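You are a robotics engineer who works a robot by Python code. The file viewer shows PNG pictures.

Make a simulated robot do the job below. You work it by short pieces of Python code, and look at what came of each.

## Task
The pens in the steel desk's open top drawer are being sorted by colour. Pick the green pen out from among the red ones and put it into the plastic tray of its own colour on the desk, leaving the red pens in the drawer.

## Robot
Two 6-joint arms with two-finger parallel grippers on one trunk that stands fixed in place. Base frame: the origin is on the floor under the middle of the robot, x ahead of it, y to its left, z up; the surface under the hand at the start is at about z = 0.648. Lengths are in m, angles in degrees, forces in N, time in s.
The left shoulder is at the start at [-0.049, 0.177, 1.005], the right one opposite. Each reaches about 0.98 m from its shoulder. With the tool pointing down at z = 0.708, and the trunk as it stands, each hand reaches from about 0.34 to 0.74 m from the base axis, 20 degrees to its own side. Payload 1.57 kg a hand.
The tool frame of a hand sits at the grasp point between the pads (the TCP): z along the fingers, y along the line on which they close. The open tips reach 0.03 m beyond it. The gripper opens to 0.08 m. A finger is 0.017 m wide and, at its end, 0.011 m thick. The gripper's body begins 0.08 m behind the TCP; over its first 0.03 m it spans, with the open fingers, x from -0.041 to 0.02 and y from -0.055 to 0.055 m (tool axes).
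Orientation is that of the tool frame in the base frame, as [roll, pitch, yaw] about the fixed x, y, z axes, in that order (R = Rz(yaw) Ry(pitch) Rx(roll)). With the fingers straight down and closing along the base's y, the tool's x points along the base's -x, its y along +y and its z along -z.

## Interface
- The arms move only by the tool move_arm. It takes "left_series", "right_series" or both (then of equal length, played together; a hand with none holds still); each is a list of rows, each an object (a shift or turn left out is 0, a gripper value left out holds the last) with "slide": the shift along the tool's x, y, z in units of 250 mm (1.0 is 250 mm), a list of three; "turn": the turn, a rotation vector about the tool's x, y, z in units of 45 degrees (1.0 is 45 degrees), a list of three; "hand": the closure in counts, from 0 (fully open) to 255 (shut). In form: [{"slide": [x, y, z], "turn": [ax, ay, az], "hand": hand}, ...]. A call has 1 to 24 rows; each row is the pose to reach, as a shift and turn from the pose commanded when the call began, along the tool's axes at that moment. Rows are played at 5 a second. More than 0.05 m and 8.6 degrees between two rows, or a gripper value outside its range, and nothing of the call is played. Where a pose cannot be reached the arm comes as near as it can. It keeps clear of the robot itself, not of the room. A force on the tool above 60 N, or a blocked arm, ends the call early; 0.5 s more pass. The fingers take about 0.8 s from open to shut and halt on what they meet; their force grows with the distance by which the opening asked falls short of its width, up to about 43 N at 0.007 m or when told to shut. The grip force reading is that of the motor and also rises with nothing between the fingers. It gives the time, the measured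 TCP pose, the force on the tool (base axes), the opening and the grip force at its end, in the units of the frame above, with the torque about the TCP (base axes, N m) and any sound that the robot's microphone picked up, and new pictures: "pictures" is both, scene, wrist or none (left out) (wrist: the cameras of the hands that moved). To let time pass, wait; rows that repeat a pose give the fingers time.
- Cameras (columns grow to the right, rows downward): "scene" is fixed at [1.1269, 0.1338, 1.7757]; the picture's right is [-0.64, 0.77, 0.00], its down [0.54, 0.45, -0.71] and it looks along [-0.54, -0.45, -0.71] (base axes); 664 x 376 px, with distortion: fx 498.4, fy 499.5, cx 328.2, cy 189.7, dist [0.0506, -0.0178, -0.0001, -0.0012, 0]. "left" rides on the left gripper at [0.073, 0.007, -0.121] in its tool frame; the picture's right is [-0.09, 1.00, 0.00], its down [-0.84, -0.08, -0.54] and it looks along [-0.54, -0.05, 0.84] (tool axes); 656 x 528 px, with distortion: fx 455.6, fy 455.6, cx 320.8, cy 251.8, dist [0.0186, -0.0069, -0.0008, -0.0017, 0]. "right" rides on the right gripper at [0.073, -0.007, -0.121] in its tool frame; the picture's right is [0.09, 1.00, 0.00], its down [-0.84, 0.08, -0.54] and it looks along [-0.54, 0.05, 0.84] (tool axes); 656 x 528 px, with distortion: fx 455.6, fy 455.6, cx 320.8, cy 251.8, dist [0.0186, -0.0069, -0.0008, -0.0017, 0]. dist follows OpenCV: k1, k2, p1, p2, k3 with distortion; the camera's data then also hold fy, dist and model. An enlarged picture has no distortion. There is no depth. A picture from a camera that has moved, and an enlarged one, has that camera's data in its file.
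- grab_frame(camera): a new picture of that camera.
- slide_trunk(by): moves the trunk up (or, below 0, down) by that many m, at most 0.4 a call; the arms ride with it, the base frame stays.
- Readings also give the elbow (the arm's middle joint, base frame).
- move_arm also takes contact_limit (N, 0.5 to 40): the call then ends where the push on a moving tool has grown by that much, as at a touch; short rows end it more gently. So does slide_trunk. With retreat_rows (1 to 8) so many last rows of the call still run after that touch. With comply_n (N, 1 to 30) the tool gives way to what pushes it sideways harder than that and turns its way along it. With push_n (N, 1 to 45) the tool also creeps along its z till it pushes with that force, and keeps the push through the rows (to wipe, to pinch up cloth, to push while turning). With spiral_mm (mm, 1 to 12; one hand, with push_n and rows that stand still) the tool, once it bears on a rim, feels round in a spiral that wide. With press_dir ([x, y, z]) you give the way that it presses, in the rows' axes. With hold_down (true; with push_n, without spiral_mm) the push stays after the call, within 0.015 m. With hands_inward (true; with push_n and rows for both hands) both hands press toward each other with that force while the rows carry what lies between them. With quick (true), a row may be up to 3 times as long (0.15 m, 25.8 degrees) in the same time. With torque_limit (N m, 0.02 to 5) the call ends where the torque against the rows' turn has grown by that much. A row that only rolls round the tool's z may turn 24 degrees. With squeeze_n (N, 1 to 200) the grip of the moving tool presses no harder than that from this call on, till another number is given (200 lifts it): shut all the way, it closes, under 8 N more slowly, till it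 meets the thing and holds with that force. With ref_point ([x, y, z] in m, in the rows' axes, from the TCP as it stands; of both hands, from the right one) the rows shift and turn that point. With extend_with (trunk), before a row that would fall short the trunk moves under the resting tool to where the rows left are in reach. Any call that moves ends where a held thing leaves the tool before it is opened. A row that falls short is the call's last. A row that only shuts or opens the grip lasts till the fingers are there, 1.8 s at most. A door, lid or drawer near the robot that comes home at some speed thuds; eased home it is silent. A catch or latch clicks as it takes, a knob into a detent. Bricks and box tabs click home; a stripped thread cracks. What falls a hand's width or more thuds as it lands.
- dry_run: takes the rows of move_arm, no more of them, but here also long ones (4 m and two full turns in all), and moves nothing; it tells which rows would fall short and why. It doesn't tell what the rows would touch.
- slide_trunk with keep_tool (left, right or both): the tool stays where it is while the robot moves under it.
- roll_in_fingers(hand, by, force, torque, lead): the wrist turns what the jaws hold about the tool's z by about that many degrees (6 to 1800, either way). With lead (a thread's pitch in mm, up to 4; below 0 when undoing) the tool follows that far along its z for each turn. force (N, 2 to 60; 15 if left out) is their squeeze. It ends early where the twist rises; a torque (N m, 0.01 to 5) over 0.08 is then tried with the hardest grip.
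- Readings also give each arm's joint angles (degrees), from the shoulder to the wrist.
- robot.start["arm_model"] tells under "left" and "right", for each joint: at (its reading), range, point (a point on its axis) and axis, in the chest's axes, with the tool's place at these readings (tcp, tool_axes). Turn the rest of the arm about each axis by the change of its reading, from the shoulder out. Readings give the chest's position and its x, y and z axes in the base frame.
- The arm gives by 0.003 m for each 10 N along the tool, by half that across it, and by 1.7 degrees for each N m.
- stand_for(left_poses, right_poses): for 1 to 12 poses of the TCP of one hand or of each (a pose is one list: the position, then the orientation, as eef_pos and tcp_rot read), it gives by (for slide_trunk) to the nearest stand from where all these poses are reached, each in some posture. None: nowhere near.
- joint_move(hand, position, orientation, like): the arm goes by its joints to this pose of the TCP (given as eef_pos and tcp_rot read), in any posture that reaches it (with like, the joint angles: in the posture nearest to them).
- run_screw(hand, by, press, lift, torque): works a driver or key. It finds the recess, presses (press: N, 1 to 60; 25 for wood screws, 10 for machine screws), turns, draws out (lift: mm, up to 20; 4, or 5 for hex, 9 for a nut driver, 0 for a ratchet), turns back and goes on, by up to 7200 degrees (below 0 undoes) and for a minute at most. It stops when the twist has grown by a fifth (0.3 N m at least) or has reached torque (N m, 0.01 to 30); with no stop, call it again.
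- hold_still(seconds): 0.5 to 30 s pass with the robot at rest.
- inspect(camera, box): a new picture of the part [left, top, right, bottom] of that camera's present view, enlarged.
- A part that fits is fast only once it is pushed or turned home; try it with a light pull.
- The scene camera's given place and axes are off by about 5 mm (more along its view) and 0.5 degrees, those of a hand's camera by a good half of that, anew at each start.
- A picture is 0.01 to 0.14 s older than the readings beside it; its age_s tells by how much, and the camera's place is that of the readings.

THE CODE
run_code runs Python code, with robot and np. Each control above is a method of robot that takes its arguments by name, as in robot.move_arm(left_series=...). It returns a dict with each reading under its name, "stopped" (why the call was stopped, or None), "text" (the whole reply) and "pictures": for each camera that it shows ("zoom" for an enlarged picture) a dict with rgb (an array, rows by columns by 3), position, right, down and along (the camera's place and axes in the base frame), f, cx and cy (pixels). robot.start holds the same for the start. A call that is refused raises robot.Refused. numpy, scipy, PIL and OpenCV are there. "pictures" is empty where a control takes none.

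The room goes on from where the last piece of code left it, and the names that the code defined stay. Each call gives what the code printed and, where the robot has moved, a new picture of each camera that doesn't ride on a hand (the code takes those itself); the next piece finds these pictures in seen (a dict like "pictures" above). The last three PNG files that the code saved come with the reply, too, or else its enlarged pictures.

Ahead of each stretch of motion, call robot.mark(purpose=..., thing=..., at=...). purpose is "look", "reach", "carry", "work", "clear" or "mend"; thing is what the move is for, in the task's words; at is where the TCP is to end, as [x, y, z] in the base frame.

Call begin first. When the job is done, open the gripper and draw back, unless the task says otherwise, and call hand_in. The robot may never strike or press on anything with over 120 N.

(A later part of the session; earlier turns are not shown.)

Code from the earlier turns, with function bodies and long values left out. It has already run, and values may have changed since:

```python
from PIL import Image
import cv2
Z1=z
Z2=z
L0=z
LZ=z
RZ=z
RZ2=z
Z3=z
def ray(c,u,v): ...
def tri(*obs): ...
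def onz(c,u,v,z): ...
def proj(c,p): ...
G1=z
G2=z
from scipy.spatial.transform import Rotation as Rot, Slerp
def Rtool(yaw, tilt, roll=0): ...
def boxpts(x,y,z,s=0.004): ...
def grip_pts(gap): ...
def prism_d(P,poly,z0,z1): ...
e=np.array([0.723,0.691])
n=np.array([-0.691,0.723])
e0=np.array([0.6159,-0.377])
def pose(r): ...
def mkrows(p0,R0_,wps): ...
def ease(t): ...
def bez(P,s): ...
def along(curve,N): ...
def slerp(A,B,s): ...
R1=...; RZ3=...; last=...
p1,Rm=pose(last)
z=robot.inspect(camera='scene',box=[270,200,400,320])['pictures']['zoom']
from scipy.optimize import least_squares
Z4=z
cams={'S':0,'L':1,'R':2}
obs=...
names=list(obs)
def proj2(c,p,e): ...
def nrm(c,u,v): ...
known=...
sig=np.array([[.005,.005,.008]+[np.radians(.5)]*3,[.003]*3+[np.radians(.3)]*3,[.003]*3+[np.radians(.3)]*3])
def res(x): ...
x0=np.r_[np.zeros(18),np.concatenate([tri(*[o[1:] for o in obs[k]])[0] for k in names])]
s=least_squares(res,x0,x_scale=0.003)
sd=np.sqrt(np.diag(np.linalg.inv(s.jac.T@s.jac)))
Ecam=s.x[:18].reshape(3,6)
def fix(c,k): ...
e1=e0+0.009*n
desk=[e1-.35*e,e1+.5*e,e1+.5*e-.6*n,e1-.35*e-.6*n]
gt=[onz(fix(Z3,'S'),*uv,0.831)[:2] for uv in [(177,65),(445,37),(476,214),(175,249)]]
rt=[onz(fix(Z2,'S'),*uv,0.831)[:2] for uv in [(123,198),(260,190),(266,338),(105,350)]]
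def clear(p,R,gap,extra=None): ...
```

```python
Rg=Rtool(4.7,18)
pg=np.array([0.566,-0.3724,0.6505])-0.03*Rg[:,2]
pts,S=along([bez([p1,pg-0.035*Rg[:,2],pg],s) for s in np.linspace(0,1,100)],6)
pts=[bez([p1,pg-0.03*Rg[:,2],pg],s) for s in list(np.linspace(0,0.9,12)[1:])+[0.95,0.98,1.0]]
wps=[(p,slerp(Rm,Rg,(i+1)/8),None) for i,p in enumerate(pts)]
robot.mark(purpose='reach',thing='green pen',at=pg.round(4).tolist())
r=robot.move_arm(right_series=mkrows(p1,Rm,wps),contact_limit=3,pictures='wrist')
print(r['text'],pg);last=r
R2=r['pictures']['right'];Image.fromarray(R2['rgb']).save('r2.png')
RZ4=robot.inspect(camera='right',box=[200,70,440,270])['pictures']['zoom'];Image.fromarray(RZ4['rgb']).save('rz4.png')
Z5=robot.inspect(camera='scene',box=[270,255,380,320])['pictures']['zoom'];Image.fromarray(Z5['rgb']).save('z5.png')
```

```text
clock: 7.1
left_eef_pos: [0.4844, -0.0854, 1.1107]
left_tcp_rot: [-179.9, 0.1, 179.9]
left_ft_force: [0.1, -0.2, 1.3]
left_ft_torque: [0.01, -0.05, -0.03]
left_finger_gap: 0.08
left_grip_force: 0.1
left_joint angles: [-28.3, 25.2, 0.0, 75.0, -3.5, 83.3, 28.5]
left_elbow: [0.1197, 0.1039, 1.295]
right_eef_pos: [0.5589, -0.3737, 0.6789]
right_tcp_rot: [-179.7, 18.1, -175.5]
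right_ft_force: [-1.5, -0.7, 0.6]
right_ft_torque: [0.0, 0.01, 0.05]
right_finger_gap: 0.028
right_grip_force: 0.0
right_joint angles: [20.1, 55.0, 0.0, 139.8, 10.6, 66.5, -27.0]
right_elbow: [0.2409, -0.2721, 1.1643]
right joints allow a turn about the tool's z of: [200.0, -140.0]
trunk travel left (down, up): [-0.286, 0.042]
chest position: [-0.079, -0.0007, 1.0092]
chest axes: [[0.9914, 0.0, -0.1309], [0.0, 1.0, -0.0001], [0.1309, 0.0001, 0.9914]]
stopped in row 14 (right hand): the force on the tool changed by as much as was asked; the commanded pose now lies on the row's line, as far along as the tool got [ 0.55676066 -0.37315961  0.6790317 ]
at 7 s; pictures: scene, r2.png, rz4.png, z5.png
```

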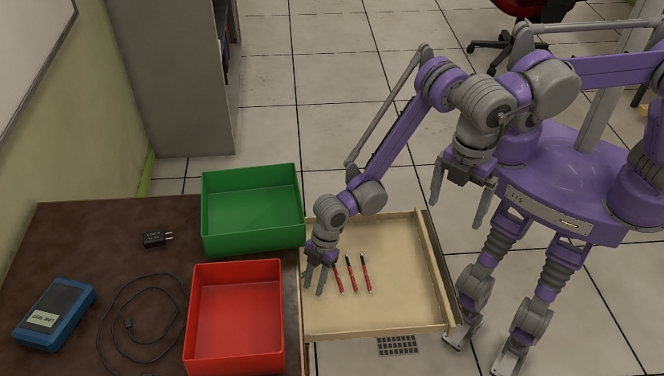

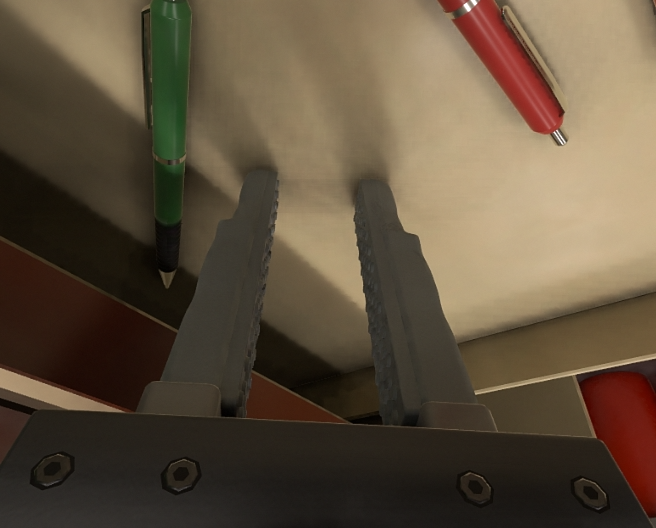

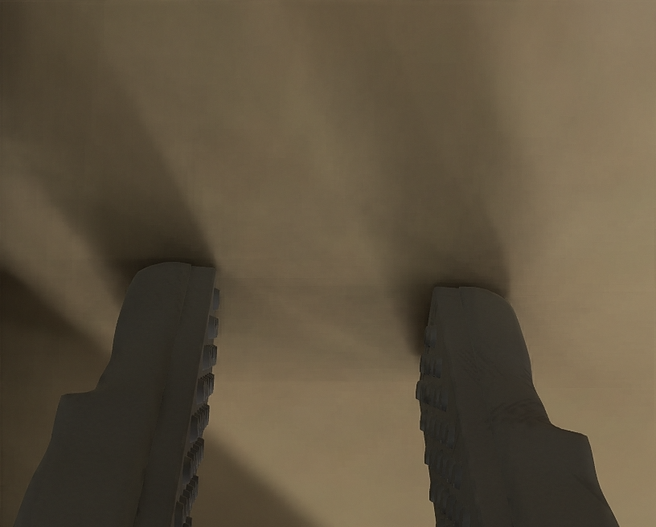

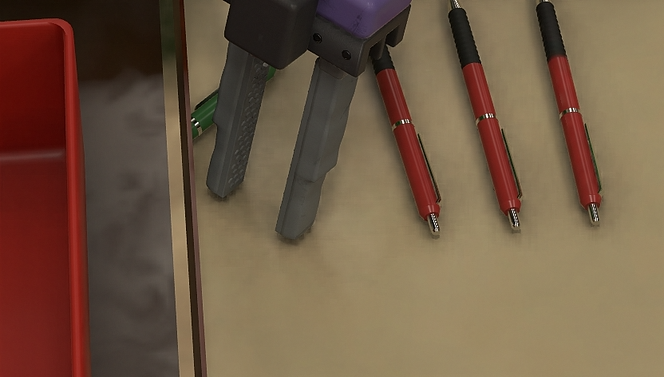

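```python
r=robot.grab_frame(camera='right');R3=r['pictures']['right'];print(r['text'])
RZ5=robot.inspect(camera='right',box=[0,0,380,306])['pictures']['zoom'];Image.fromarray(RZ5['rgb']).save('rz5.png')
Z6=robot.inspect(camera='scene',box=[270,220,400,330])['pictures']['zoom'];Image.fromarray(Z6['rgb']).save('z6.png')
LZ2=robot.inspect(camera='left',box=[0,0,260,210])['pictures']['zoom'];Image.fromarray(LZ2['rgb']).save('lz2.png')
for uv in [(171,2),(170,159),(168,223),(166,290),(563,143)]:
    p=onz(fix(R2,'R'),*uv,0.6535);print(uv,p,(p[:2]-e1)@n)
```

```text
taken
(171, 2) [ 0.5081 -0.4202  0.6535] 0.034254310000000024
(170, 159) [ 0.5599 -0.4247  0.6535] -0.004792989999999955
(168, 223) [ 0.5932 -0.4282  0.6535] -0.03033378999999995
(166, 290) [ 0.6423 -0.4331  0.6535] -0.06780458999999994
(563, 143) [ 0.5284 -0.3007  0.6535] 0.10662551000000002
at 7 s; pictures: rz5.png, z6.png, lz2.png
```

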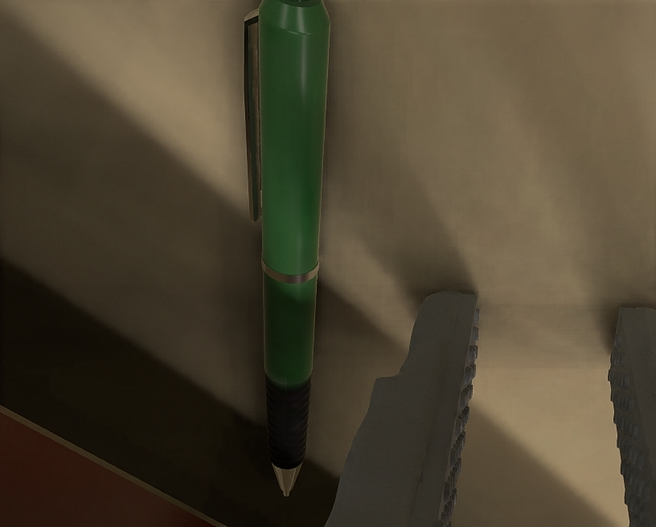

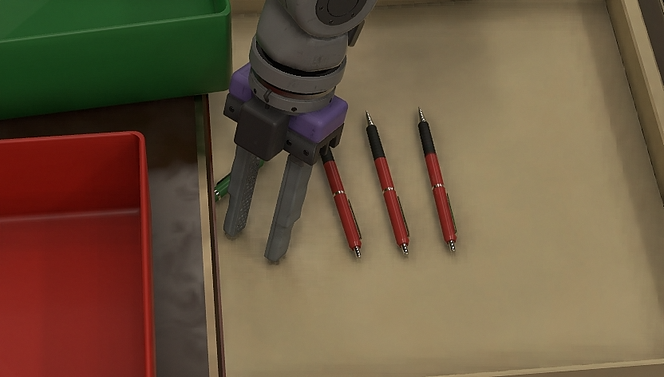

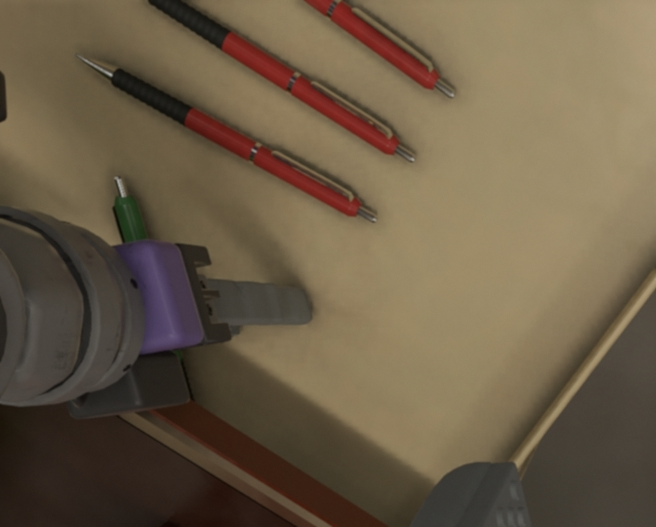

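```python
pb=onz(fix(LZ2,'L'),117,178,0.6545);print('button',pb, 'old',onz(fix(LZ,'L'),224,221,0.6545))
for uv in [(295,20),(290.5,266),(288,380),(286,495)]: print(onz(fix(RZ5,'R'),*uv,0.6535))
print('scene ring',onz(fix(Z5,'S'),197,126,0.657))
p2,Rm2=pose(last)
print('tipcentre seen',onz(fix(RZ4,'R'),324,277,0.649),p2+Rm2@[0.008,0,.03])
# lower edge of desk front
for uv in [(0,237),(178,330),(350,423)]:
    o,d=ray(fix(R2,'R'),*uv);t=((e1-o[:2])@n)/(d[:2]@n);print('lower',o+t*d)
for uv in [(0,368),(90,410)]:
    o,d=ray(fix(R2,'R'),*uv);t=((e1-o[:2])@n)/(d[:2]@n);print('upper',o+t*d)
def peny(x): return -0.4247-(x-0.5599)*0.096
for gx in (0.522,0.53):
  for yaw in (-5.5,-14):
    for t in (30,36,42):
      for ro in (0,5):
        R=Rtool(yaw,t,ro);corner=np.array([gx,peny(gx),0.649]);p=corner-R@[0.0085,0,0.03]
        zmin=(grip_pts(0.026)['cam']@R.T+p)[:,2].min()
        print(gx,yaw,t,ro,clear(p,R,0.026),round(zmin,3))
print(Rtool(0,30,5)[:,2])
```

```text
button [ 0.4978 -0.4195  0.6545] old [ 0.5217 -0.3758  0.6545]
[ 0.5103 -0.4203  0.6535]
[ 0.558  -0.4248  0.6535]
[ 0.5919 -0.428   0.6535]
[ 0.64   -0.4325  0.6535]
scene ring [ 0.5555 -0.4211  0.657 ]
tipcentre seen [ 0.5609 -0.3738  0.649 ] [ 0.56062307 -0.37372196  0.64789951]
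lower [ 0.53390829 -0.44291201  0.71335254]
lower [ 0.56853843 -0.4098146   0.71209444]
lower [ 0.63537095 -0.34594009  0.71060459]
upper [ 0.54209963 -0.43508322  0.73762655]
upper [ 0.55648498 -0.42133456  0.73938384]
0.522 -5.5 30 0 {'fing': [13, 17, 127], 'body': [26, 7, 127], 'cam': [83, 77, 223]} 0.72
0.522 -5.5 30 5 {'fing': [15, 20, 128], 'body': [33, 13, 127], 'cam': [88, 82, 223]} 0.718
0.522 -5.5 36 0 {'fing': [17, 25, 130], 'body': [31, 18, 140], 'cam': [90, 85, 232]} 0.704
0.522 -5.5 36 5 {'fing': [18, 27, 131], 'body': [38, 23, 140], 'cam': [94, 89, 232]} 0.702
0.522 -5.5 42 0 {'fing': [21, 32, 130], 'body': [37, 28, 152], 'cam': [96, 94, 241]} 0.688
0.522 -5.5 42 5 {'fing': [22, 34, 131], 'body': [44, 33, 152], 'cam': [100, 96, 241]} 0.686
0.522 -14 30 0 {'fing': [17, 22, 124], 'body': [32, 11, 124], 'cam': [96, 90, 219]} 0.72
0.522 -14 30 5 {'fing': [18, 24, 125], 'body': [38, 16, 123], 'cam': [101, 93, 218]} 0.718
0.522 -14 36 0 {'fing': [21, 30, 127], 'body': [39, 22, 136], 'cam': [104, 98, 228]} 0.704
0.522 -14 36 5 {'fing': [22, 31, 128], 'body': [45, 27, 135], 'cam': [108, 101, 228]} 0.702
0.522 -14 42 0 {'fing': [25, 37, 127], 'body': [47, 33, 148], 'cam': [111, 107, 237]} 0.688
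0.522 -14 42 5 {'fing': [25, 38, 128], 'body': [52, 37, 147], 'cam': [114, 109, 237]} 0.686
0.53 -5.5 30 0 {'fing': [8, 11, 120], 'body': [22, 1, 119], 'cam': [77, 70, 215]} 0.72
0.53 -5.5 30 5 {'fing': [9, 14, 121], 'body': [29, 7, 119], 'cam': [82, 75, 215]} 0.718
0.53 -5.5 36 0 {'fing': [12, 19, 123], 'body': [26, 11, 132], 'cam': [84, 78, 224]} 0.704
0.53 -5.5 36 5 {'fing': [13, 21, 124], 'body': [33, 17, 132], 'cam': [88, 82, 224]} 0.702
0.53 -5.5 42 0 {'fing': [16, 27, 123], 'body': [31, 21, 144], 'cam': [90, 87, 233]} 0.688
0.53 -5.5 42 5 {'fing': [17, 29, 125], 'body': [38, 26, 144], 'cam': [94, 90, 233]} 0.686
0.53 -14 30 0 {'fing': [12, 16, 117], 'body': [27, 4, 116], 'cam': [90, 83, 211]} 0.72
0.53 -14 30 5 {'fing': [13, 18, 118], 'body': [34, 10, 115], 'cam': [95, 87, 210]} 0.718
0.53 -14 36 0 {'fing': [16, 24, 120], 'body': [34, 15, 128], 'cam': [98, 92, 220]} 0.704
0.53 -14 36 5 {'fing': [16, 26, 121], 'body': [40, 20, 127], 'cam': [102, 95, 220]} 0.702
0.53 -14 42 0 {'fing': [20, 32, 121], 'body': [41, 26, 140], 'cam': [105, 101, 229]} 0.688
0.53 -14 42 5 {'fing': [20, 33, 122], 'body': [46, 31, 139], 'cam': [108, 103, 229]} 0.686
[ 0.5        -0.07547909 -0.86272992]
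at 7 s; pictures: none, as the robot has not moved
```

```python
CO=np.array([0.008,0,0.03])
Rg2=Rtool(-6,38);cg=np.array([0.526,-0.4222,0.648]);pg2=cg-Rg2@CO
c0=p2+Rm2@CO;cpre=cg-0.032*Rg2[:,2]
N=9
S=ease(np.arange(1,N+1)/N)
ctrl=[c0,c0+[-0.02,0.002,0.045],cpre+[-0.012,0.018,0.014],cpre]
wps=[]
for s_ in S:
    R=slerp(Rm2,Rg2,s_/0.8);c=bez(ctrl,s_);wps.append((c-R@CO,R,None))
    print(c.round(3),clear(c-R@CO,R,0.028))
print(robot.dry_run(right_series=mkrows(p2,Rm2,wps+[(pg2,Rg2,None)]))['text'])
```

```text
[ 0.559 -0.374  0.652] {'fing': [10, 32, 85], 'body': [25, 19, 70], 'cam': [67, 50, 166]}
[ 0.553 -0.374  0.662] {'fing': [13, 32, 90], 'body': [36, 19, 80], 'cam': [77, 60, 177]}
[ 0.542 -0.378  0.673] {'fing': [18, 30, 98], 'body': [50, 18, 98], 'cam': [91, 73, 195]}
[ 0.528 -0.385  0.681] {'fing': [23, 24, 109], 'body': [62, 23, 120], 'cam': [103, 87, 216]}
[ 0.515 -0.395  0.683] {'fing': [24, 23, 120], 'body': [68, 34, 142], 'cam': [111, 100, 236]}
[ 0.507 -0.405  0.681] {'fing': [24, 27, 128], 'body': [69, 41, 158], 'cam': [115, 107, 250]}
[ 0.504 -0.413  0.678] {'fing': [22, 27, 131], 'body': [64, 40, 162], 'cam': [112, 106, 253]}
[ 0.505 -0.418  0.674] {'fing': [20, 26, 131], 'body': [58, 36, 161], 'cam': [107, 102, 252]}
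[ 0.506 -0.42   0.673] {'fing': [19, 25, 130], 'body': [56, 34, 160], 'cam': [105, 100, 251]}
every row is in reach
at 7 s; pictures: scene
```

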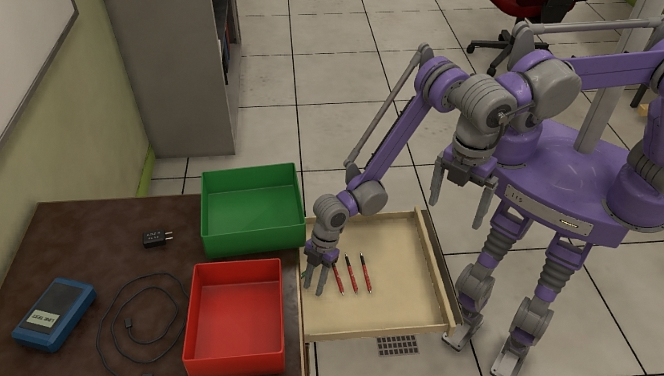

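```python
robot.mark(purpose='mend',thing='green pen',at=pg2.round(4).tolist())
r=robot.move_arm(right_series=mkrows(p2,Rm2,wps),pictures='wrist')
def show(r): print('\n'.join(l for l in r['text'].split('\n') if not l.startswith(('left','chest'))))
show(r);last=r;print(wps[-1][0])
R4=r['pictures']['right'];Image.fromarray(R4['rgb']).save('r4.png')
Z7=robot.inspect(camera='scene',box=[270,190,420,320])['pictures']['zoom'];Image.fromarray(Z7['rgb']).save('z7.png')
```

```text
clock: 9.3
right_eef_pos: [0.4928, -0.4195, 0.7019]
right_tcp_rot: [179.9, 37.9, 174.1]
right_ft_force: [0.0, 0.1, -0.1]
right_ft_torque: [-0.01, 0.01, 0.0]
right_finger_gap: 0.028
right_grip_force: 0.1
right_joint angles: [28.6, 50.2, 0.0, 158.6, 22.2, 49.3, -30.8]
right_elbow: [0.2111, -0.3037, 1.1927]
right joints allow a turn about the tool's z of: [200.0, -140.0]
trunk travel left (down, up): [-0.286, 0.042]
[ 0.49430764 -0.418869    0.70178196]
at 9 s; pictures: scene, r4.png, z7.png
```

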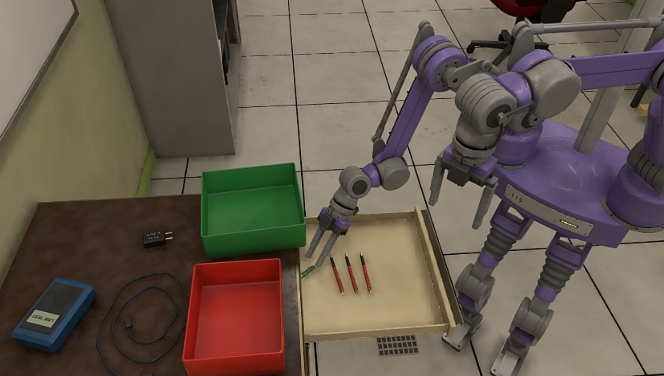

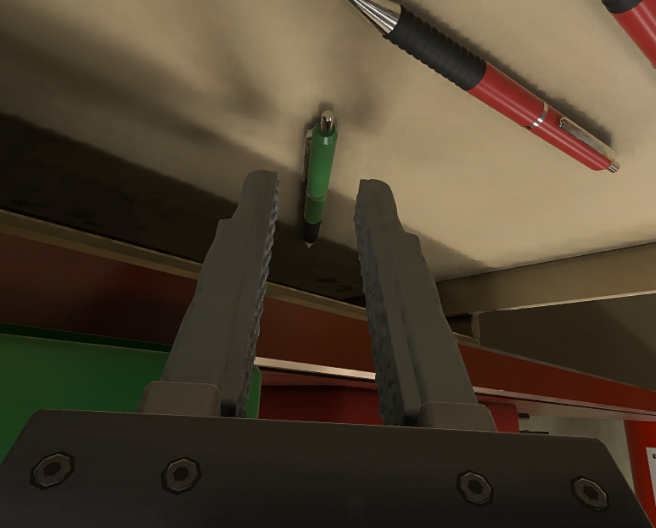

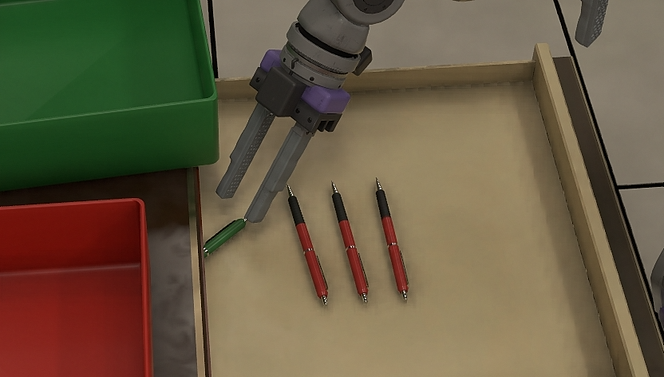

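```python
for uv in [(327,117),(315,197),(308,247)]: print(onz(fix(R4,'R'),*uv,0.6535))
p3,Rm3=pose(last)
tgt=pg2+[-0.001,0,0]
wps=[(p3+(tgt-p3)*s_,slerp(Rm3,Rg2,s_),None) for s_ in (0.15,0.31,0.47,0.63,0.78,0.9,0.96,1.0)]
robot.mark(purpose='reach',thing='green pen',at=pg2.round(4).tolist())
r=robot.move_arm(right_series=mkrows(p3,Rm3,wps),contact_limit=3,pictures='wrist')
show(r);last=r;p4,Rm4=pose(r);print(p4+Rm4@CO)
R5=r['pictures']['right'];Image.fromarray(R5['rgb']).save('r5.png')
RZ6=robot.inspect(camera='right',box=[220,90,420,260])['pictures']['zoom'];Image.fromarray(RZ6['rgb']).save('rz6.png')
Z8=robot.inspect(camera='scene',box=[270,240,380,305])['pictures']['zoom'];Image.fromarray(Z8['rgb']).save('z8.png')
```

```text
[ 0.4973 -0.4184  0.6535]
[ 0.5627 -0.4248  0.6535]
[ 0.6369 -0.4316  0.6535]
clock: 11.2
right_eef_pos: [0.5125, -0.4206, 0.6773]
right_tcp_rot: [179.9, 38.0, 174.3]
right_ft_force: [-0.3, 1.2, 2.0]
right_ft_torque: [-0.04, -0.01, 0.0]
right_finger_gap: 0.0279
right_grip_force: 0.0
right_joint angles: [27.5, 55.1, 0.0, 158.1, 21.3, 48.9, -29.5]
right_elbow: [0.226, -0.3067, 1.1664]
right joints allow a turn about the tool's z of: [200.0, -140.0]
trunk travel left (down, up): [-0.286, 0.042]
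[ 0.52461078 -0.4217562   0.64873442]
at 11 s; pictures: scene, r5.png, rz6.png, z8.png
```

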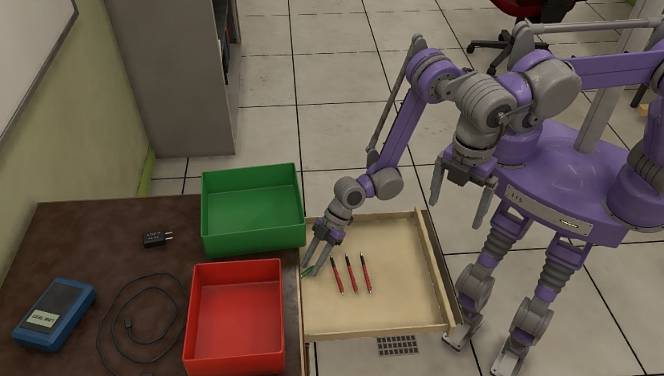

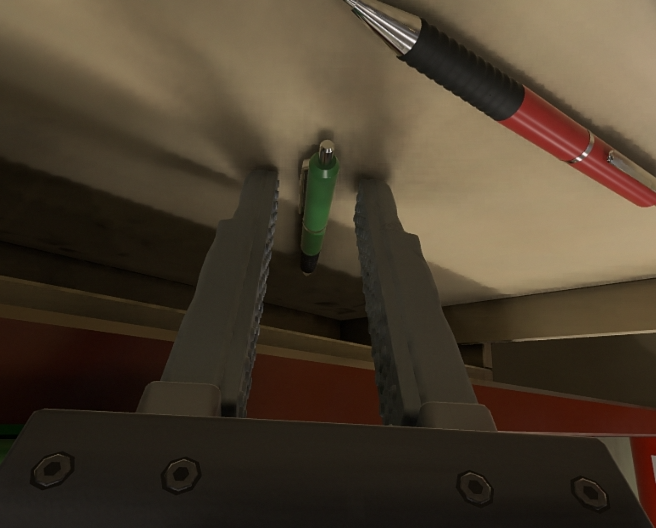

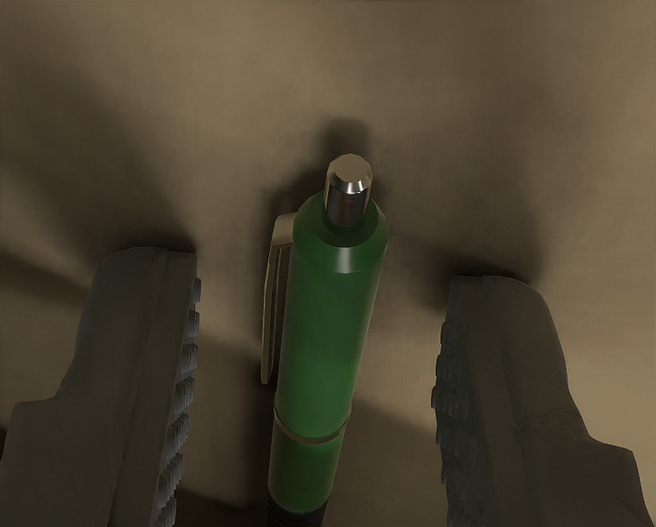

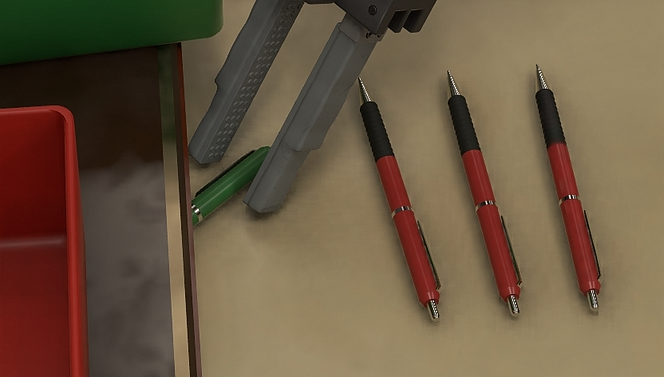

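```python
r=robot.move_arm(right_series=[{'hand':255}],squeeze_n=25,pictures='wrist')
show(r);last=r
R6=r['pictures']['right'];Image.fromarray(R6['rgb']).save('r6.png')
RZ7=robot.inspect(camera='right',box=[220,90,420,290])['pictures']['zoom'];Image.fromarray(RZ7['rgb']).save('rz7.png')
```

```text
clock: 12.4
right_eef_pos: [0.5122, -0.4205, 0.6772]
right_tcp_rot: [180.0, 38.2, 174.2]
right_ft_force: [-0.1, -0.2, 2.9]
right_mean force: [-0.44, -0.07, 2.8]
right_ft_torque: [-0.02, -0.02, -0.01]
right_finger_gap: 0.0114
right_grip_force: 23.8
right_joint angles: [27.5, 55.2, 0.0, 158.4, 21.5, 48.5, -29.7]
right_elbow: [0.2245, -0.3079, 1.1665]
right joints allow a turn about the tool's z of: [200.0, -140.0]
trunk travel left (down, up): [-0.286, 0.042]
at 12 s; pictures: scene, r6.png, rz7.png
```

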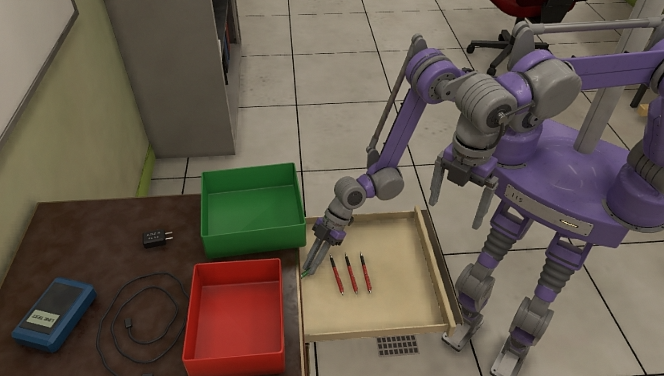

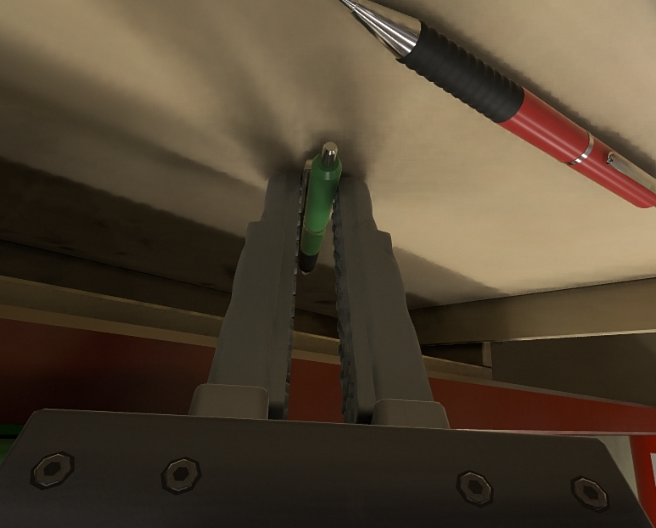

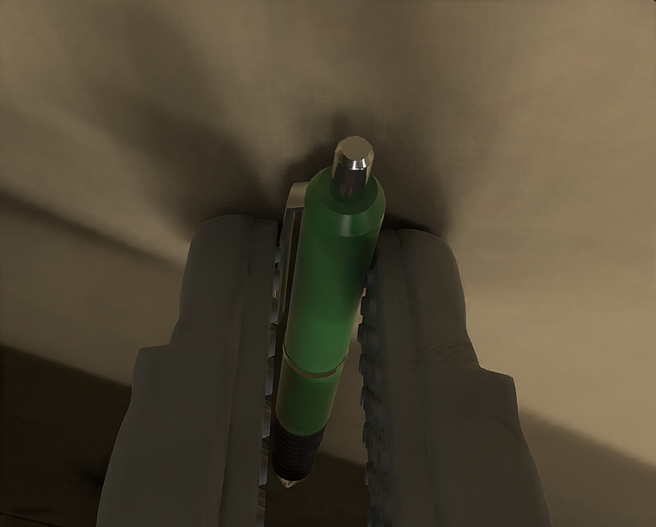

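```python
def line2d(*obs):
    A=[];b=[]
    for c,u,v in obs:
        o,d=ray(fix(c,'R'),u,v);o2=np.array([(o[:2]-e1)@n,o[2]]);d2=np.array([d[:2]@n,d[2]]);nn=np.array([-d2[1],d2[0]])/np.linalg.norm(d2)
        A.append(nn);b.append(nn@o2)
    return np.linalg.lstsq(np.array(A),np.array(b),rcond=None)[0].round(4)
print('rail lower',line2d((R4,0,209),(R5,0,277)),'front lower',line2d((R4,0,233),(R5,0,318)),line2d((R2,0,239),(R5,0,318)))
p5,Rm5=pose(last);c5=p5+Rm5@CO
penW=np.array([np.array([0.497,-0.4183,0.6535])+s_*np.array([0.141,-0.0145,0]) for s_ in np.linspace(0,1,30)])
penT=(penW-p5)@Rm5
def wall_d(P,poly,z0,z1):
    poly=np.array(poly,np.float32)
    d=np.array([abs(cv2.pointPolygonTest(poly*1000,(float(p[0]*1000),float(p[1]*1000)),True))/1000 for p in P])-0.002
    dz=np.maximum(0,np.maximum(P[:,2]-z1,z0-P[:,2]))
    return np.hypot(np.maximum(d,0),dz).min()
def clear2(p,R,gap,pen=True):
    G=grip_pts(gap)
    if pen:G['pen']=penT
    return {k:[round(1000*float(x)) for x in (prism_d(P@R.T+p,desk,.70,.741),wall_d(P@R.T+p,gt,.74,.832),wall_d(P@R.T+p,rt,.74,.832))] for k,P in G.items()}
from scipy.interpolate import BSpline
cpl=np.array([0.512,-0.579,0.752]);Rpl=Rtool(-36,31)
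cab=cpl+[0,0,0.045]
ctrl=np.array([c5,c5+[-0.006,0.005,0.027],c5+[-0.05,0.04,0.026],[0.435,-0.35,0.672],[0.428,-0.355,0.76],[0.425,-0.365,0.88],[0.46,-0.48,0.895],[0.512,-0.579,0.885],cab])
k=3;kn=np.r_[[0]*k,np.linspace(0,1,len(ctrl)-k+1),[1]*k]
sp=BSpline(kn,ctrl,k);curve=sp(np.linspace(0,1,600))
pts,S=along(curve,24)
def sm(x): x=np.clip(x,0,1);return x*x*(3-2*x)
wps=[]
for c,s_ in zip(pts,S):
    R=Rtool(-5.8+(-36+5.8)*sm((s_-0.48)/0.42),38.2+(31-38.2)*sm((s_-0.2)/0.5))
    wps.append((c-R@CO,R,None));print(round(s_,2),c.round(3),clear2(c-R@CO,R,0.012))
print(np.linalg.norm(np.diff([p5]+[w[0] for w in wps],axis=0),axis=1).round(3))
print('place',clear2(cpl-Rpl@CO,Rpl,0.03))
print(robot.dry_run(right_series=mkrows(p5,Rm5,wps))['text'])
print(robot.dry_run(right_series=mkrows(p5,Rm5,wps[1:]+[(cpl-Rpl@CO,Rpl,None)]))['text'])
```

```text
rail lower [-0.0191  0.6995] front lower [0.0035 0.7132] [-0.002   0.7125]
0.0 [ 0.524 -0.421  0.651] {'fing': [18, 27, 126], 'body': [33, 18, 141], 'cam': [91, 85, 232], 'pen': [44, 85, 86]}
0.02 [ 0.521 -0.419  0.658] {'fing': [18, 26, 124], 'body': [39, 21, 143], 'cam': [95, 88, 234], 'pen': [37, 79, 79]}
0.04 [ 0.515 -0.414  0.667] {'fing': [23, 29, 125], 'body': [51, 30, 150], 'cam': [103, 96, 241], 'pen': [29, 72, 71]}
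0.07 [ 0.503 -0.404  0.673] {'fing': [33, 38, 133], 'body': [67, 45, 163], 'cam': [119, 111, 254], 'pen': [22, 69, 66]}
0.1 [ 0.486 -0.391  0.675] {'fing': [52, 55, 149], 'body': [87, 66, 181], 'cam': [140, 132, 272], 'pen': [20, 73, 71]}
0.15 [ 0.467 -0.375  0.674] {'fing': [76, 77, 169], 'body': [109, 91, 202], 'cam': [164, 157, 293], 'pen': [23, 81, 86]}
0.2 [ 0.445 -0.359  0.681] {'fing': [102, 98, 190], 'body': [137, 119, 226], 'cam': [192, 185, 316], 'pen': [38, 87, 102]}
0.25 [ 0.434 -0.353  0.709] {'fing': [113, 100, 196], 'body': [159, 130, 237], 'cam': [208, 197, 328], 'pen': [47, 77, 103]}
0.31 [ 0.43  -0.354  0.743] {'fing': [116, 100, 199], 'body': [178, 134, 241], 'cam': [219, 198, 330], 'pen': [50, 71, 102]}
0.37 [ 0.428 -0.357  0.779] {'fing': [124, 99, 200], 'body': [201, 141, 247], 'cam': [235, 199, 332], 'pen': [63, 68, 103]}
0.43 [ 0.427 -0.362  0.816] {'fing': [140, 97, 200], 'body': [225, 155, 257], 'cam': [254, 204, 336], 'pen': [87, 63, 102]}
0.5 [ 0.429 -0.375  0.852] {'fing': [156, 91, 198], 'body': [246, 171, 268], 'cam': [271, 210, 341], 'pen': [112, 53, 97]}
0.57 [ 0.437 -0.402  0.877] {'fing': [161, 83, 192], 'body': [256, 177, 271], 'cam': [278, 209, 338], 'pen': [129, 45, 96]}
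0.63 [ 0.448 -0.436  0.887] {'fing': [156, 71, 183], 'body': [254, 172, 264], 'cam': [274, 200, 326], 'pen': [137, 46, 107]}
0.69 [ 0.46  -0.469  0.89 ] {'fing': [151, 60, 178], 'body': [248, 162, 254], 'cam': [264, 188, 310], 'pen': [139, 54, 130]}
0.75 [ 0.474 -0.501  0.89 ] {'fing': [148, 57, 178], 'body': [242, 153, 243], 'cam': [252, 174, 293], 'pen': [139, 63, 153]}
0.8 [ 0.487 -0.529  0.885] {'fing': [144, 61, 183], 'body': [234, 143, 234], 'cam': [237, 158, 278], 'pen': [135, 62, 170]}
0.85 [ 0.499 -0.553  0.874] {'fing': [132, 69, 187], 'body': [221, 130, 224], 'cam': [218, 137, 263], 'pen': [123, 58, 181]}
0.9 [ 0.506 -0.568  0.855] {'fing': [114, 72, 188], 'body': [202, 111, 213], 'cam': [195, 114, 250], 'pen': [105, 55, 186]}
0.93 [ 0.51  -0.575  0.836] {'fing': [94, 68, 188], 'body': [183, 92, 203], 'cam': [174, 93, 241], 'pen': [85, 55, 188]}
0.96 [ 0.511 -0.578  0.819] {'fing': [78, 62, 189], 'body': [166, 76, 196], 'cam': [157, 77, 235], 'pen': [69, 56, 189]}
0.98 [ 0.512 -0.579  0.807] {'fing': [66, 56, 188], 'body': [154, 65, 191], 'cam': [146, 67, 231], 'pen': [56, 55, 190]}
1.0 [ 0.512 -0.579  0.799] {'fing': [58, 53, 188], 'body': [147, 57, 188], 'cam': [139, 60, 229], 'pen': [49, 55, 190]}
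1.0 [ 0.512 -0.579  0.797] {'fing': [56, 51, 188], 'body': [144, 55, 187], 'cam': [137, 58, 228], 'pen': [46, 55, 190]}
[0.002 0.007 0.012 0.017 0.021 0.025 0.028 0.031 0.034 0.036 0.038 0.038
 0.037 0.037 0.035 0.034 0.031 0.028 0.025 0.021 0.017 0.012 0.007 0.002]
place {'fing': [11, 28, 179], 'body': [99, 16, 175], 'cam': [97, 22, 221], 'pen': [1, 55, 190]}
right hand would fall short: row 6, 7, 8 (row 6: joint 3 at its end (1 is at the shoulder); short by 0.006 m and 0.0 degrees; another posture of the arm reaches the last pose; with extend_with the robot looks for a place from which the rows are in reach)
right hand would fall short: row 5, 6, 7 (row 5: joint 3 at its end (1 is at the shoulder); short by 0.006 m and 0.0 degrees; another posture of the arm reaches the last pose; with extend_with the robot looks for a place from which the rows are in reach)
at 12 s; pictures: scene
```

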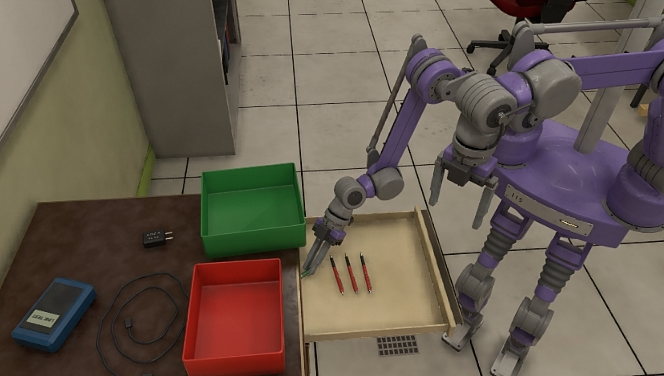

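```python
def spl(ctrl):
    ctrl=np.array(ctrl,float);k=3;kn=np.r_[[0]*k,np.linspace(0,1,len(ctrl)-k+1),[1]*k]
    return BSpline(kn,ctrl,k)(np.linspace(0,1,600))
pts,S=along(spl([c5,c5+[-0.004,0.004,0.027],c5+[-0.035,0.04,0.026],[0.462,-0.345,0.674],[0.452,-0.347,0.72],[0.45,-0.35,0.77]]),12)
wps=[]
for c,s_ in zip(pts,S):
    R=Rtool(-5.8,38.2+(35-38.2)*sm((s_-0.35)/0.6))
    wps.append((c-R@CO,R,None))
cl=[clear2(p,R,0.012) for p,R,h in wps]
for c,x in zip(pts,cl):print(c.round(3),x)
t=robot.dry_run(right_series=mkrows(p5,Rm5,wps))['text'];print(t)
if 'every row' in t and min(min(min(v) for v in c.values()) for c in cl)>=15:
    robot.mark(purpose='carry',thing='green pen',at=(cpl-Rpl@CO).round(4).tolist())
    r=robot.move_arm(right_series=mkrows(p5,Rm5,wps),pictures='wrist')
    show(r);last=r
    R7=r['pictures']['right'];Image.fromarray(R7['rgb']).save('r7.png')
    Z9=robot.inspect(camera='scene',box=[270,190,420,320])['pictures']['zoom'];Image.fromarray(Z9['rgb']).save('z9.png')
```

```text
[ 0.524 -0.421  0.652] {'fing': [18, 27, 125], 'body': [34, 18, 141], 'cam': [92, 85, 232], 'pen': [43, 85, 85]}
[ 0.521 -0.418  0.661] {'fing': [17, 25, 122], 'body': [42, 22, 143], 'cam': [95, 88, 234], 'pen': [34, 76, 76]}
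[ 0.514 -0.41   0.671] {'fing': [25, 30, 124], 'body': [57, 34, 152], 'cam': [107, 100, 243], 'pen': [24, 69, 66]}
[ 0.501 -0.395  0.675] {'fing': [40, 44, 135], 'body': [76, 53, 166], 'cam': [127, 119, 257], 'pen': [20, 72, 64]}
[ 0.486 -0.376  0.675] {'fing': [62, 63, 151], 'body': [97, 76, 183], 'cam': [150, 142, 274], 'pen': [20, 82, 74]}
[ 0.47  -0.357  0.679] {'fing': [86, 84, 167], 'body': [120, 100, 200], 'cam': [175, 166, 291], 'pen': [26, 92, 87]}
[ 0.459 -0.348  0.698] {'fing': [99, 90, 175], 'body': [141, 113, 211], 'cam': [191, 180, 302], 'pen': [34, 89, 90]}
[ 0.454 -0.348  0.721] {'fing': [103, 88, 177], 'body': [155, 115, 214], 'cam': [200, 183, 305], 'pen': [38, 82, 87]}
[ 0.452 -0.348  0.742] {'fing': [104, 88, 178], 'body': [167, 118, 216], 'cam': [208, 183, 306], 'pen': [39, 79, 86]}
[ 0.451 -0.349  0.757] {'fing': [107, 88, 179], 'body': [177, 121, 219], 'cam': [215, 183, 307], 'pen': [41, 78, 86]}
[ 0.45  -0.35   0.767] {'fing': [110, 88, 179], 'body': [184, 124, 222], 'cam': [220, 184, 308], 'pen': [46, 78, 87]}
[ 0.45 -0.35  0.77] {'fing': [111, 88, 179], 'body': [186, 125, 223], 'cam': [221, 184, 308], 'pen': [47, 78, 87]}
right hand would fall short: row 6 (row 6: joint 3 at its end (1 is at the shoulder); short by 0.005 m and 0.0 degrees; another posture of the arm reaches the last pose; with extend_with the robot looks for a place from which the rows are in reach)
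at 12 s; pictures: scene
```

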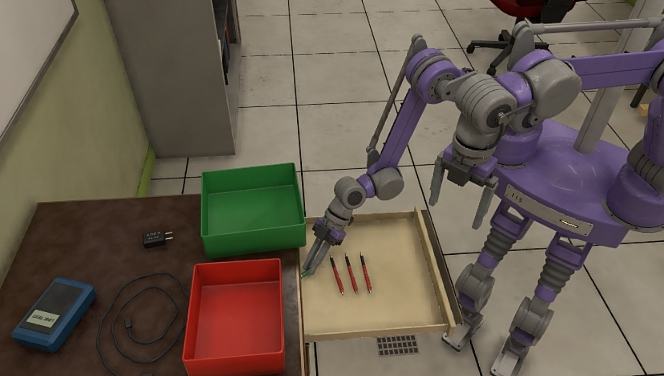

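```python
pts,S=along(spl([c5,c5+[-0.004,0.004,0.028],c5+[-0.032,0.04,0.028],[0.468,-0.342,0.68],[0.456,-0.345,0.725],[0.452,-0.35,0.77]]),12)
wps=[]
for c,s_ in zip(pts,S):
    R=Rtool(-5.8,38.2+(33-38.2)*sm((s_-0.15)/0.5))
    wps.append((c-R@CO,R,None))
cl=[clear2(p,R,0.012) for p,R,h in wps]
for c,x,w in zip(pts,cl,wps):print(c.round(3),x,(w[0]+w[1]@penT[-1]).round(3))
t=robot.dry_run(right_series=mkrows(p5,Rm5,wps))['text'];print(t)
if 'every row' in t and min(min(min(v) for v in c.values()) for c in cl)>=15:
    robot.mark(purpose='carry',thing='green pen',at=(cpl-Rpl@CO).round(4).tolist())
    r=robot.move_arm(right_series=mkrows(p5,Rm5,wps),pictures='wrist')
    show(r);last=r
    R7=r['pictures']['right'];Image.fromarray(R7['rgb']).save('r7.png')
    Z9=robot.inspect(camera='scene',box=[270,190,420,320])['pictures']['zoom'];Image.fromarray(Z9['rgb']).save('z9.png')
```

```text
[ 0.524 -0.421  0.652] {'fing': [18, 27, 125], 'body': [34, 18, 141], 'cam': [91, 85, 232], 'pen': [43, 85, 85]} [ 0.637 -0.432  0.657]
[ 0.522 -0.419  0.661] {'fing': [17, 25, 122], 'body': [41, 22, 143], 'cam': [95, 88, 234], 'pen': [34, 76, 76]} [ 0.635 -0.43   0.666]
[ 0.515 -0.41   0.671] {'fing': [23, 28, 123], 'body': [56, 32, 151], 'cam': [106, 98, 241], 'pen': [24, 68, 66]} [ 0.629 -0.421  0.676]
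[ 0.503 -0.395  0.677] {'fing': [37, 40, 132], 'body': [74, 50, 162], 'cam': [125, 116, 254], 'pen': [19, 70, 63]} [ 0.617 -0.406  0.68 ]
[ 0.49  -0.377  0.678] {'fing': [59, 58, 146], 'body': [93, 69, 174], 'cam': [146, 137, 267], 'pen': [21, 81, 73]} [ 0.604 -0.388  0.678]
[ 0.476 -0.357  0.682] {'fing': [81, 78, 160], 'body': [115, 90, 187], 'cam': [169, 158, 280], 'pen': [26, 93, 86]} [ 0.59  -0.368  0.679]
[ 0.464 -0.346  0.701] {'fing': [96, 88, 169], 'body': [136, 103, 198], 'cam': [187, 172, 291], 'pen': [32, 92, 89]} [ 0.578 -0.358  0.695]
[ 0.458 -0.346  0.723] {'fing': [101, 86, 172], 'body': [152, 109, 204], 'cam': [198, 177, 297], 'pen': [36, 85, 85]} [ 0.572 -0.357  0.717]
[ 0.455 -0.347  0.742] {'fing': [103, 87, 175], 'body': [165, 113, 209], 'cam': [207, 179, 300], 'pen': [37, 81, 84]} [ 0.569 -0.358  0.737]
[ 0.453 -0.349  0.757] {'fing': [105, 87, 176], 'body': [175, 117, 213], 'cam': [214, 179, 302], 'pen': [39, 79, 85]} [ 0.567 -0.36   0.752]
[ 0.452 -0.35   0.767] {'fing': [108, 87, 177], 'body': [182, 120, 216], 'cam': [219, 180, 303], 'pen': [42, 78, 85]} [ 0.566 -0.361  0.761]
[ 0.452 -0.35   0.77 ] {'fing': [109, 87, 177], 'body': [185, 121, 217], 'cam': [220, 181, 304], 'pen': [44, 78, 85]} [ 0.566 -0.361  0.764]
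every row is in reach
clock: 15.3
right_eef_pos: [0.444, -0.3496, 0.7996]
right_tcp_rot: [179.6, 32.8, 173.9]
right_ft_force: [0.4, -0.2, -0.3]
right_ft_torque: [-0.02, -0.04, 0.02]
right_finger_gap: 0.0114
right_grip_force: 23.6
right_joint angles: [23.5, 26.8, 0.0, 151.3, 15.4, 52.3, -22.5]
right_elbow: [0.1295, -0.2395, 1.2895]
right joints allow a turn about the tool's z of: [190.0, -150.0]
trunk travel left (down, up): [-0.286, 0.042]
at 15 s; pictures: scene, r7.png, z9.png
```

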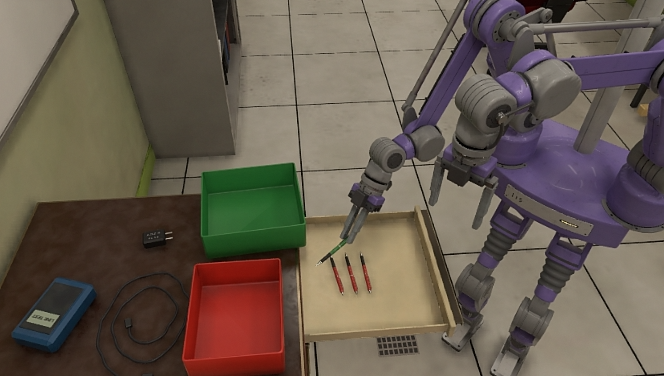

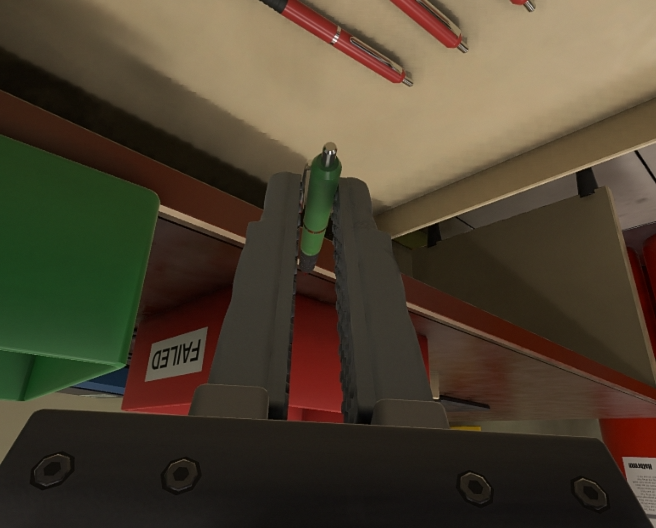

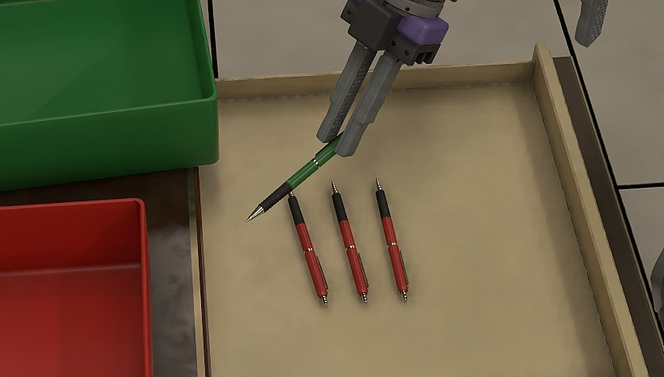

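```python
for uv,g in (((196,127),gt[0]),((442,102),gt[1])):
    print([onz(fix(Z3,'S'),*uv,zz) for zz in (0.74,0.746,0.752)],g)
p6,Rm6=pose(last);c6=p6+Rm6@CO
cpl=np.array([0.515,-0.582,0.752]);Rpl=Rtool(-38,31);cab=cpl+[0,0,0.035]
pts,S=along(spl([c6,[0.448,-0.352,0.84],[0.445,-0.375,0.89],[0.475,-0.50,0.89],[0.515,-0.582,0.88],cab]),16)
wps=[]
for c,s_ in zip(pts,S):
    R=slerp(Rm6,Rpl,sm((s_-0.22)/0.62));wps.append((c-R@CO,R,None))
cl=[clear2(p,R,0.012) for p,R,h in wps]
for c,x in zip(pts,cl):print(c.round(3),x)
print('place',clear2(cpl-Rpl@CO,Rpl,0.03))
t=robot.dry_run(right_series=mkrows(p6,Rm6,wps+[(cpl-Rpl@CO,Rpl,None)]))['text'];print(t)
if 'every row' in t and min(min(min(v) for v in c.values()) for c in cl)>=25:
    robot.mark(purpose='carry',thing='green pen',at=(cpl-Rpl@CO).round(4).tolist())
    r=robot.move_arm(right_series=mkrows(p6,Rm6,wps),pictures='wrist')
    show(r);last=r
    R8=r['pictures']['right'];Image.fromarray(R8['rgb']).save('r8.png')
    Z10=robot.inspect(camera='scene',box=[180,130,360,270])['pictures']['zoom'];Image.fromarray(Z10['rgb']).resize((1328,754),Image.LANCZOS).save('z10.png')
```

```text
[array([ 0.5585, -0.7823,  0.74  ]), array([ 0.5618, -0.777 ,  0.746 ]), array([ 0.5651, -0.7717,  0.752 ])] [ 0.5654 -0.7799]
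[array([ 0.3715, -0.6197,  0.74  ]), array([ 0.3758, -0.6154,  0.746 ]), array([ 0.3802, -0.611 ,  0.752 ])] [ 0.3689 -0.6133]
[ 0.453 -0.351  0.774] {'fing': [109, 85, 176], 'body': [186, 121, 216], 'cam': [221, 180, 303], 'pen': [45, 77, 84]}
[ 0.452 -0.351  0.785] {'fing': [114, 86, 177], 'body': [195, 126, 220], 'cam': [228, 182, 305], 'pen': [53, 77, 84]}
[ 0.451 -0.352  0.803] {'fing': [124, 85, 178], 'body': [209, 136, 228], 'cam': [239, 187, 309], 'pen': [67, 75, 85]}
[ 0.449 -0.356  0.827] {'fing': [138, 84, 179], 'body': [226, 150, 239], 'cam': [253, 195, 316], 'pen': [87, 72, 84]}
[ 0.448 -0.365  0.855] {'fing': [154, 84, 181], 'body': [244, 167, 254], 'cam': [269, 204, 324], 'pen': [112, 65, 83]}
[ 0.451 -0.39   0.877] {'fing': [161, 81, 181], 'body': [254, 175, 263], 'cam': [276, 206, 328], 'pen': [130, 56, 83]}
[ 0.458 -0.425  0.887] {'fing': [156, 71, 174], 'body': [252, 170, 259], 'cam': [271, 197, 319], 'pen': [139, 51, 92]}
[ 0.468 -0.462  0.889] {'fing': [150, 59, 169], 'body': [246, 160, 250], 'cam': [261, 185, 305], 'pen': [140, 50, 118]}
[ 0.479 -0.498  0.888] {'fing': [146, 55, 172], 'body': [239, 150, 238], 'cam': [248, 171, 288], 'pen': [138, 61, 146]}
[ 0.493 -0.532  0.883] {'fing': [142, 63, 180], 'body': [231, 140, 229], 'cam': [233, 154, 271], 'pen': [133, 61, 170]}
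[ 0.505 -0.56   0.868] {'fing': [127, 74, 187], 'body': [215, 124, 217], 'cam': [210, 129, 253], 'pen': [118, 59, 185]}
[ 0.511 -0.574  0.844] {'fing': [102, 73, 188], 'body': [191, 100, 204], 'cam': [182, 100, 239], 'pen': [93, 57, 191]}
[ 0.514 -0.58   0.82 ] {'fing': [79, 66, 188], 'body': [167, 78, 194], 'cam': [158, 77, 230], 'pen': [69, 53, 193]}
[ 0.515 -0.582  0.802] {'fing': [61, 58, 188], 'body': [149, 61, 187], 'cam': [140, 61, 224], 'pen': [51, 51, 193]}
[ 0.515 -0.582  0.791] {'fing': [50, 52, 188], 'body': [138, 51, 183], 'cam': [130, 51, 222], 'pen': [40, 51, 193]}
[ 0.515 -0.582  0.787] {'fing': [46, 50, 188], 'body': [134, 47, 182], 'cam': [127, 48, 221], 'pen': [36, 51, 194]}
place {'fing': [11, 32, 179], 'body': [99, 21, 173], 'cam': [96, 19, 216], 'pen': [1, 51, 194]}
every row is in reach
clock: 18.8
right_eef_pos: [0.5069, -0.5752, 0.817]
right_tcp_rot: [180.0, 31.0, 142.0]
right_ft_force: [0.0, 1.1, -0.1]
right_ft_torque: [-0.01, 0.0, 0.02]
right_finger_gap: 0.0114
right_grip_force: 23.6
right_joint angles: [35.3, 40.4, 0.0, 129.2, 2.8, 52.9, 3.0]
right_elbow: [0.1674, -0.3063, 1.2396]
right joints allow a turn about the tool's z of: [170.0, -170.0]
trunk travel left (down, up): [-0.286, 0.042]
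at 19 s; pictures: scene, r8.png, z10.png
```

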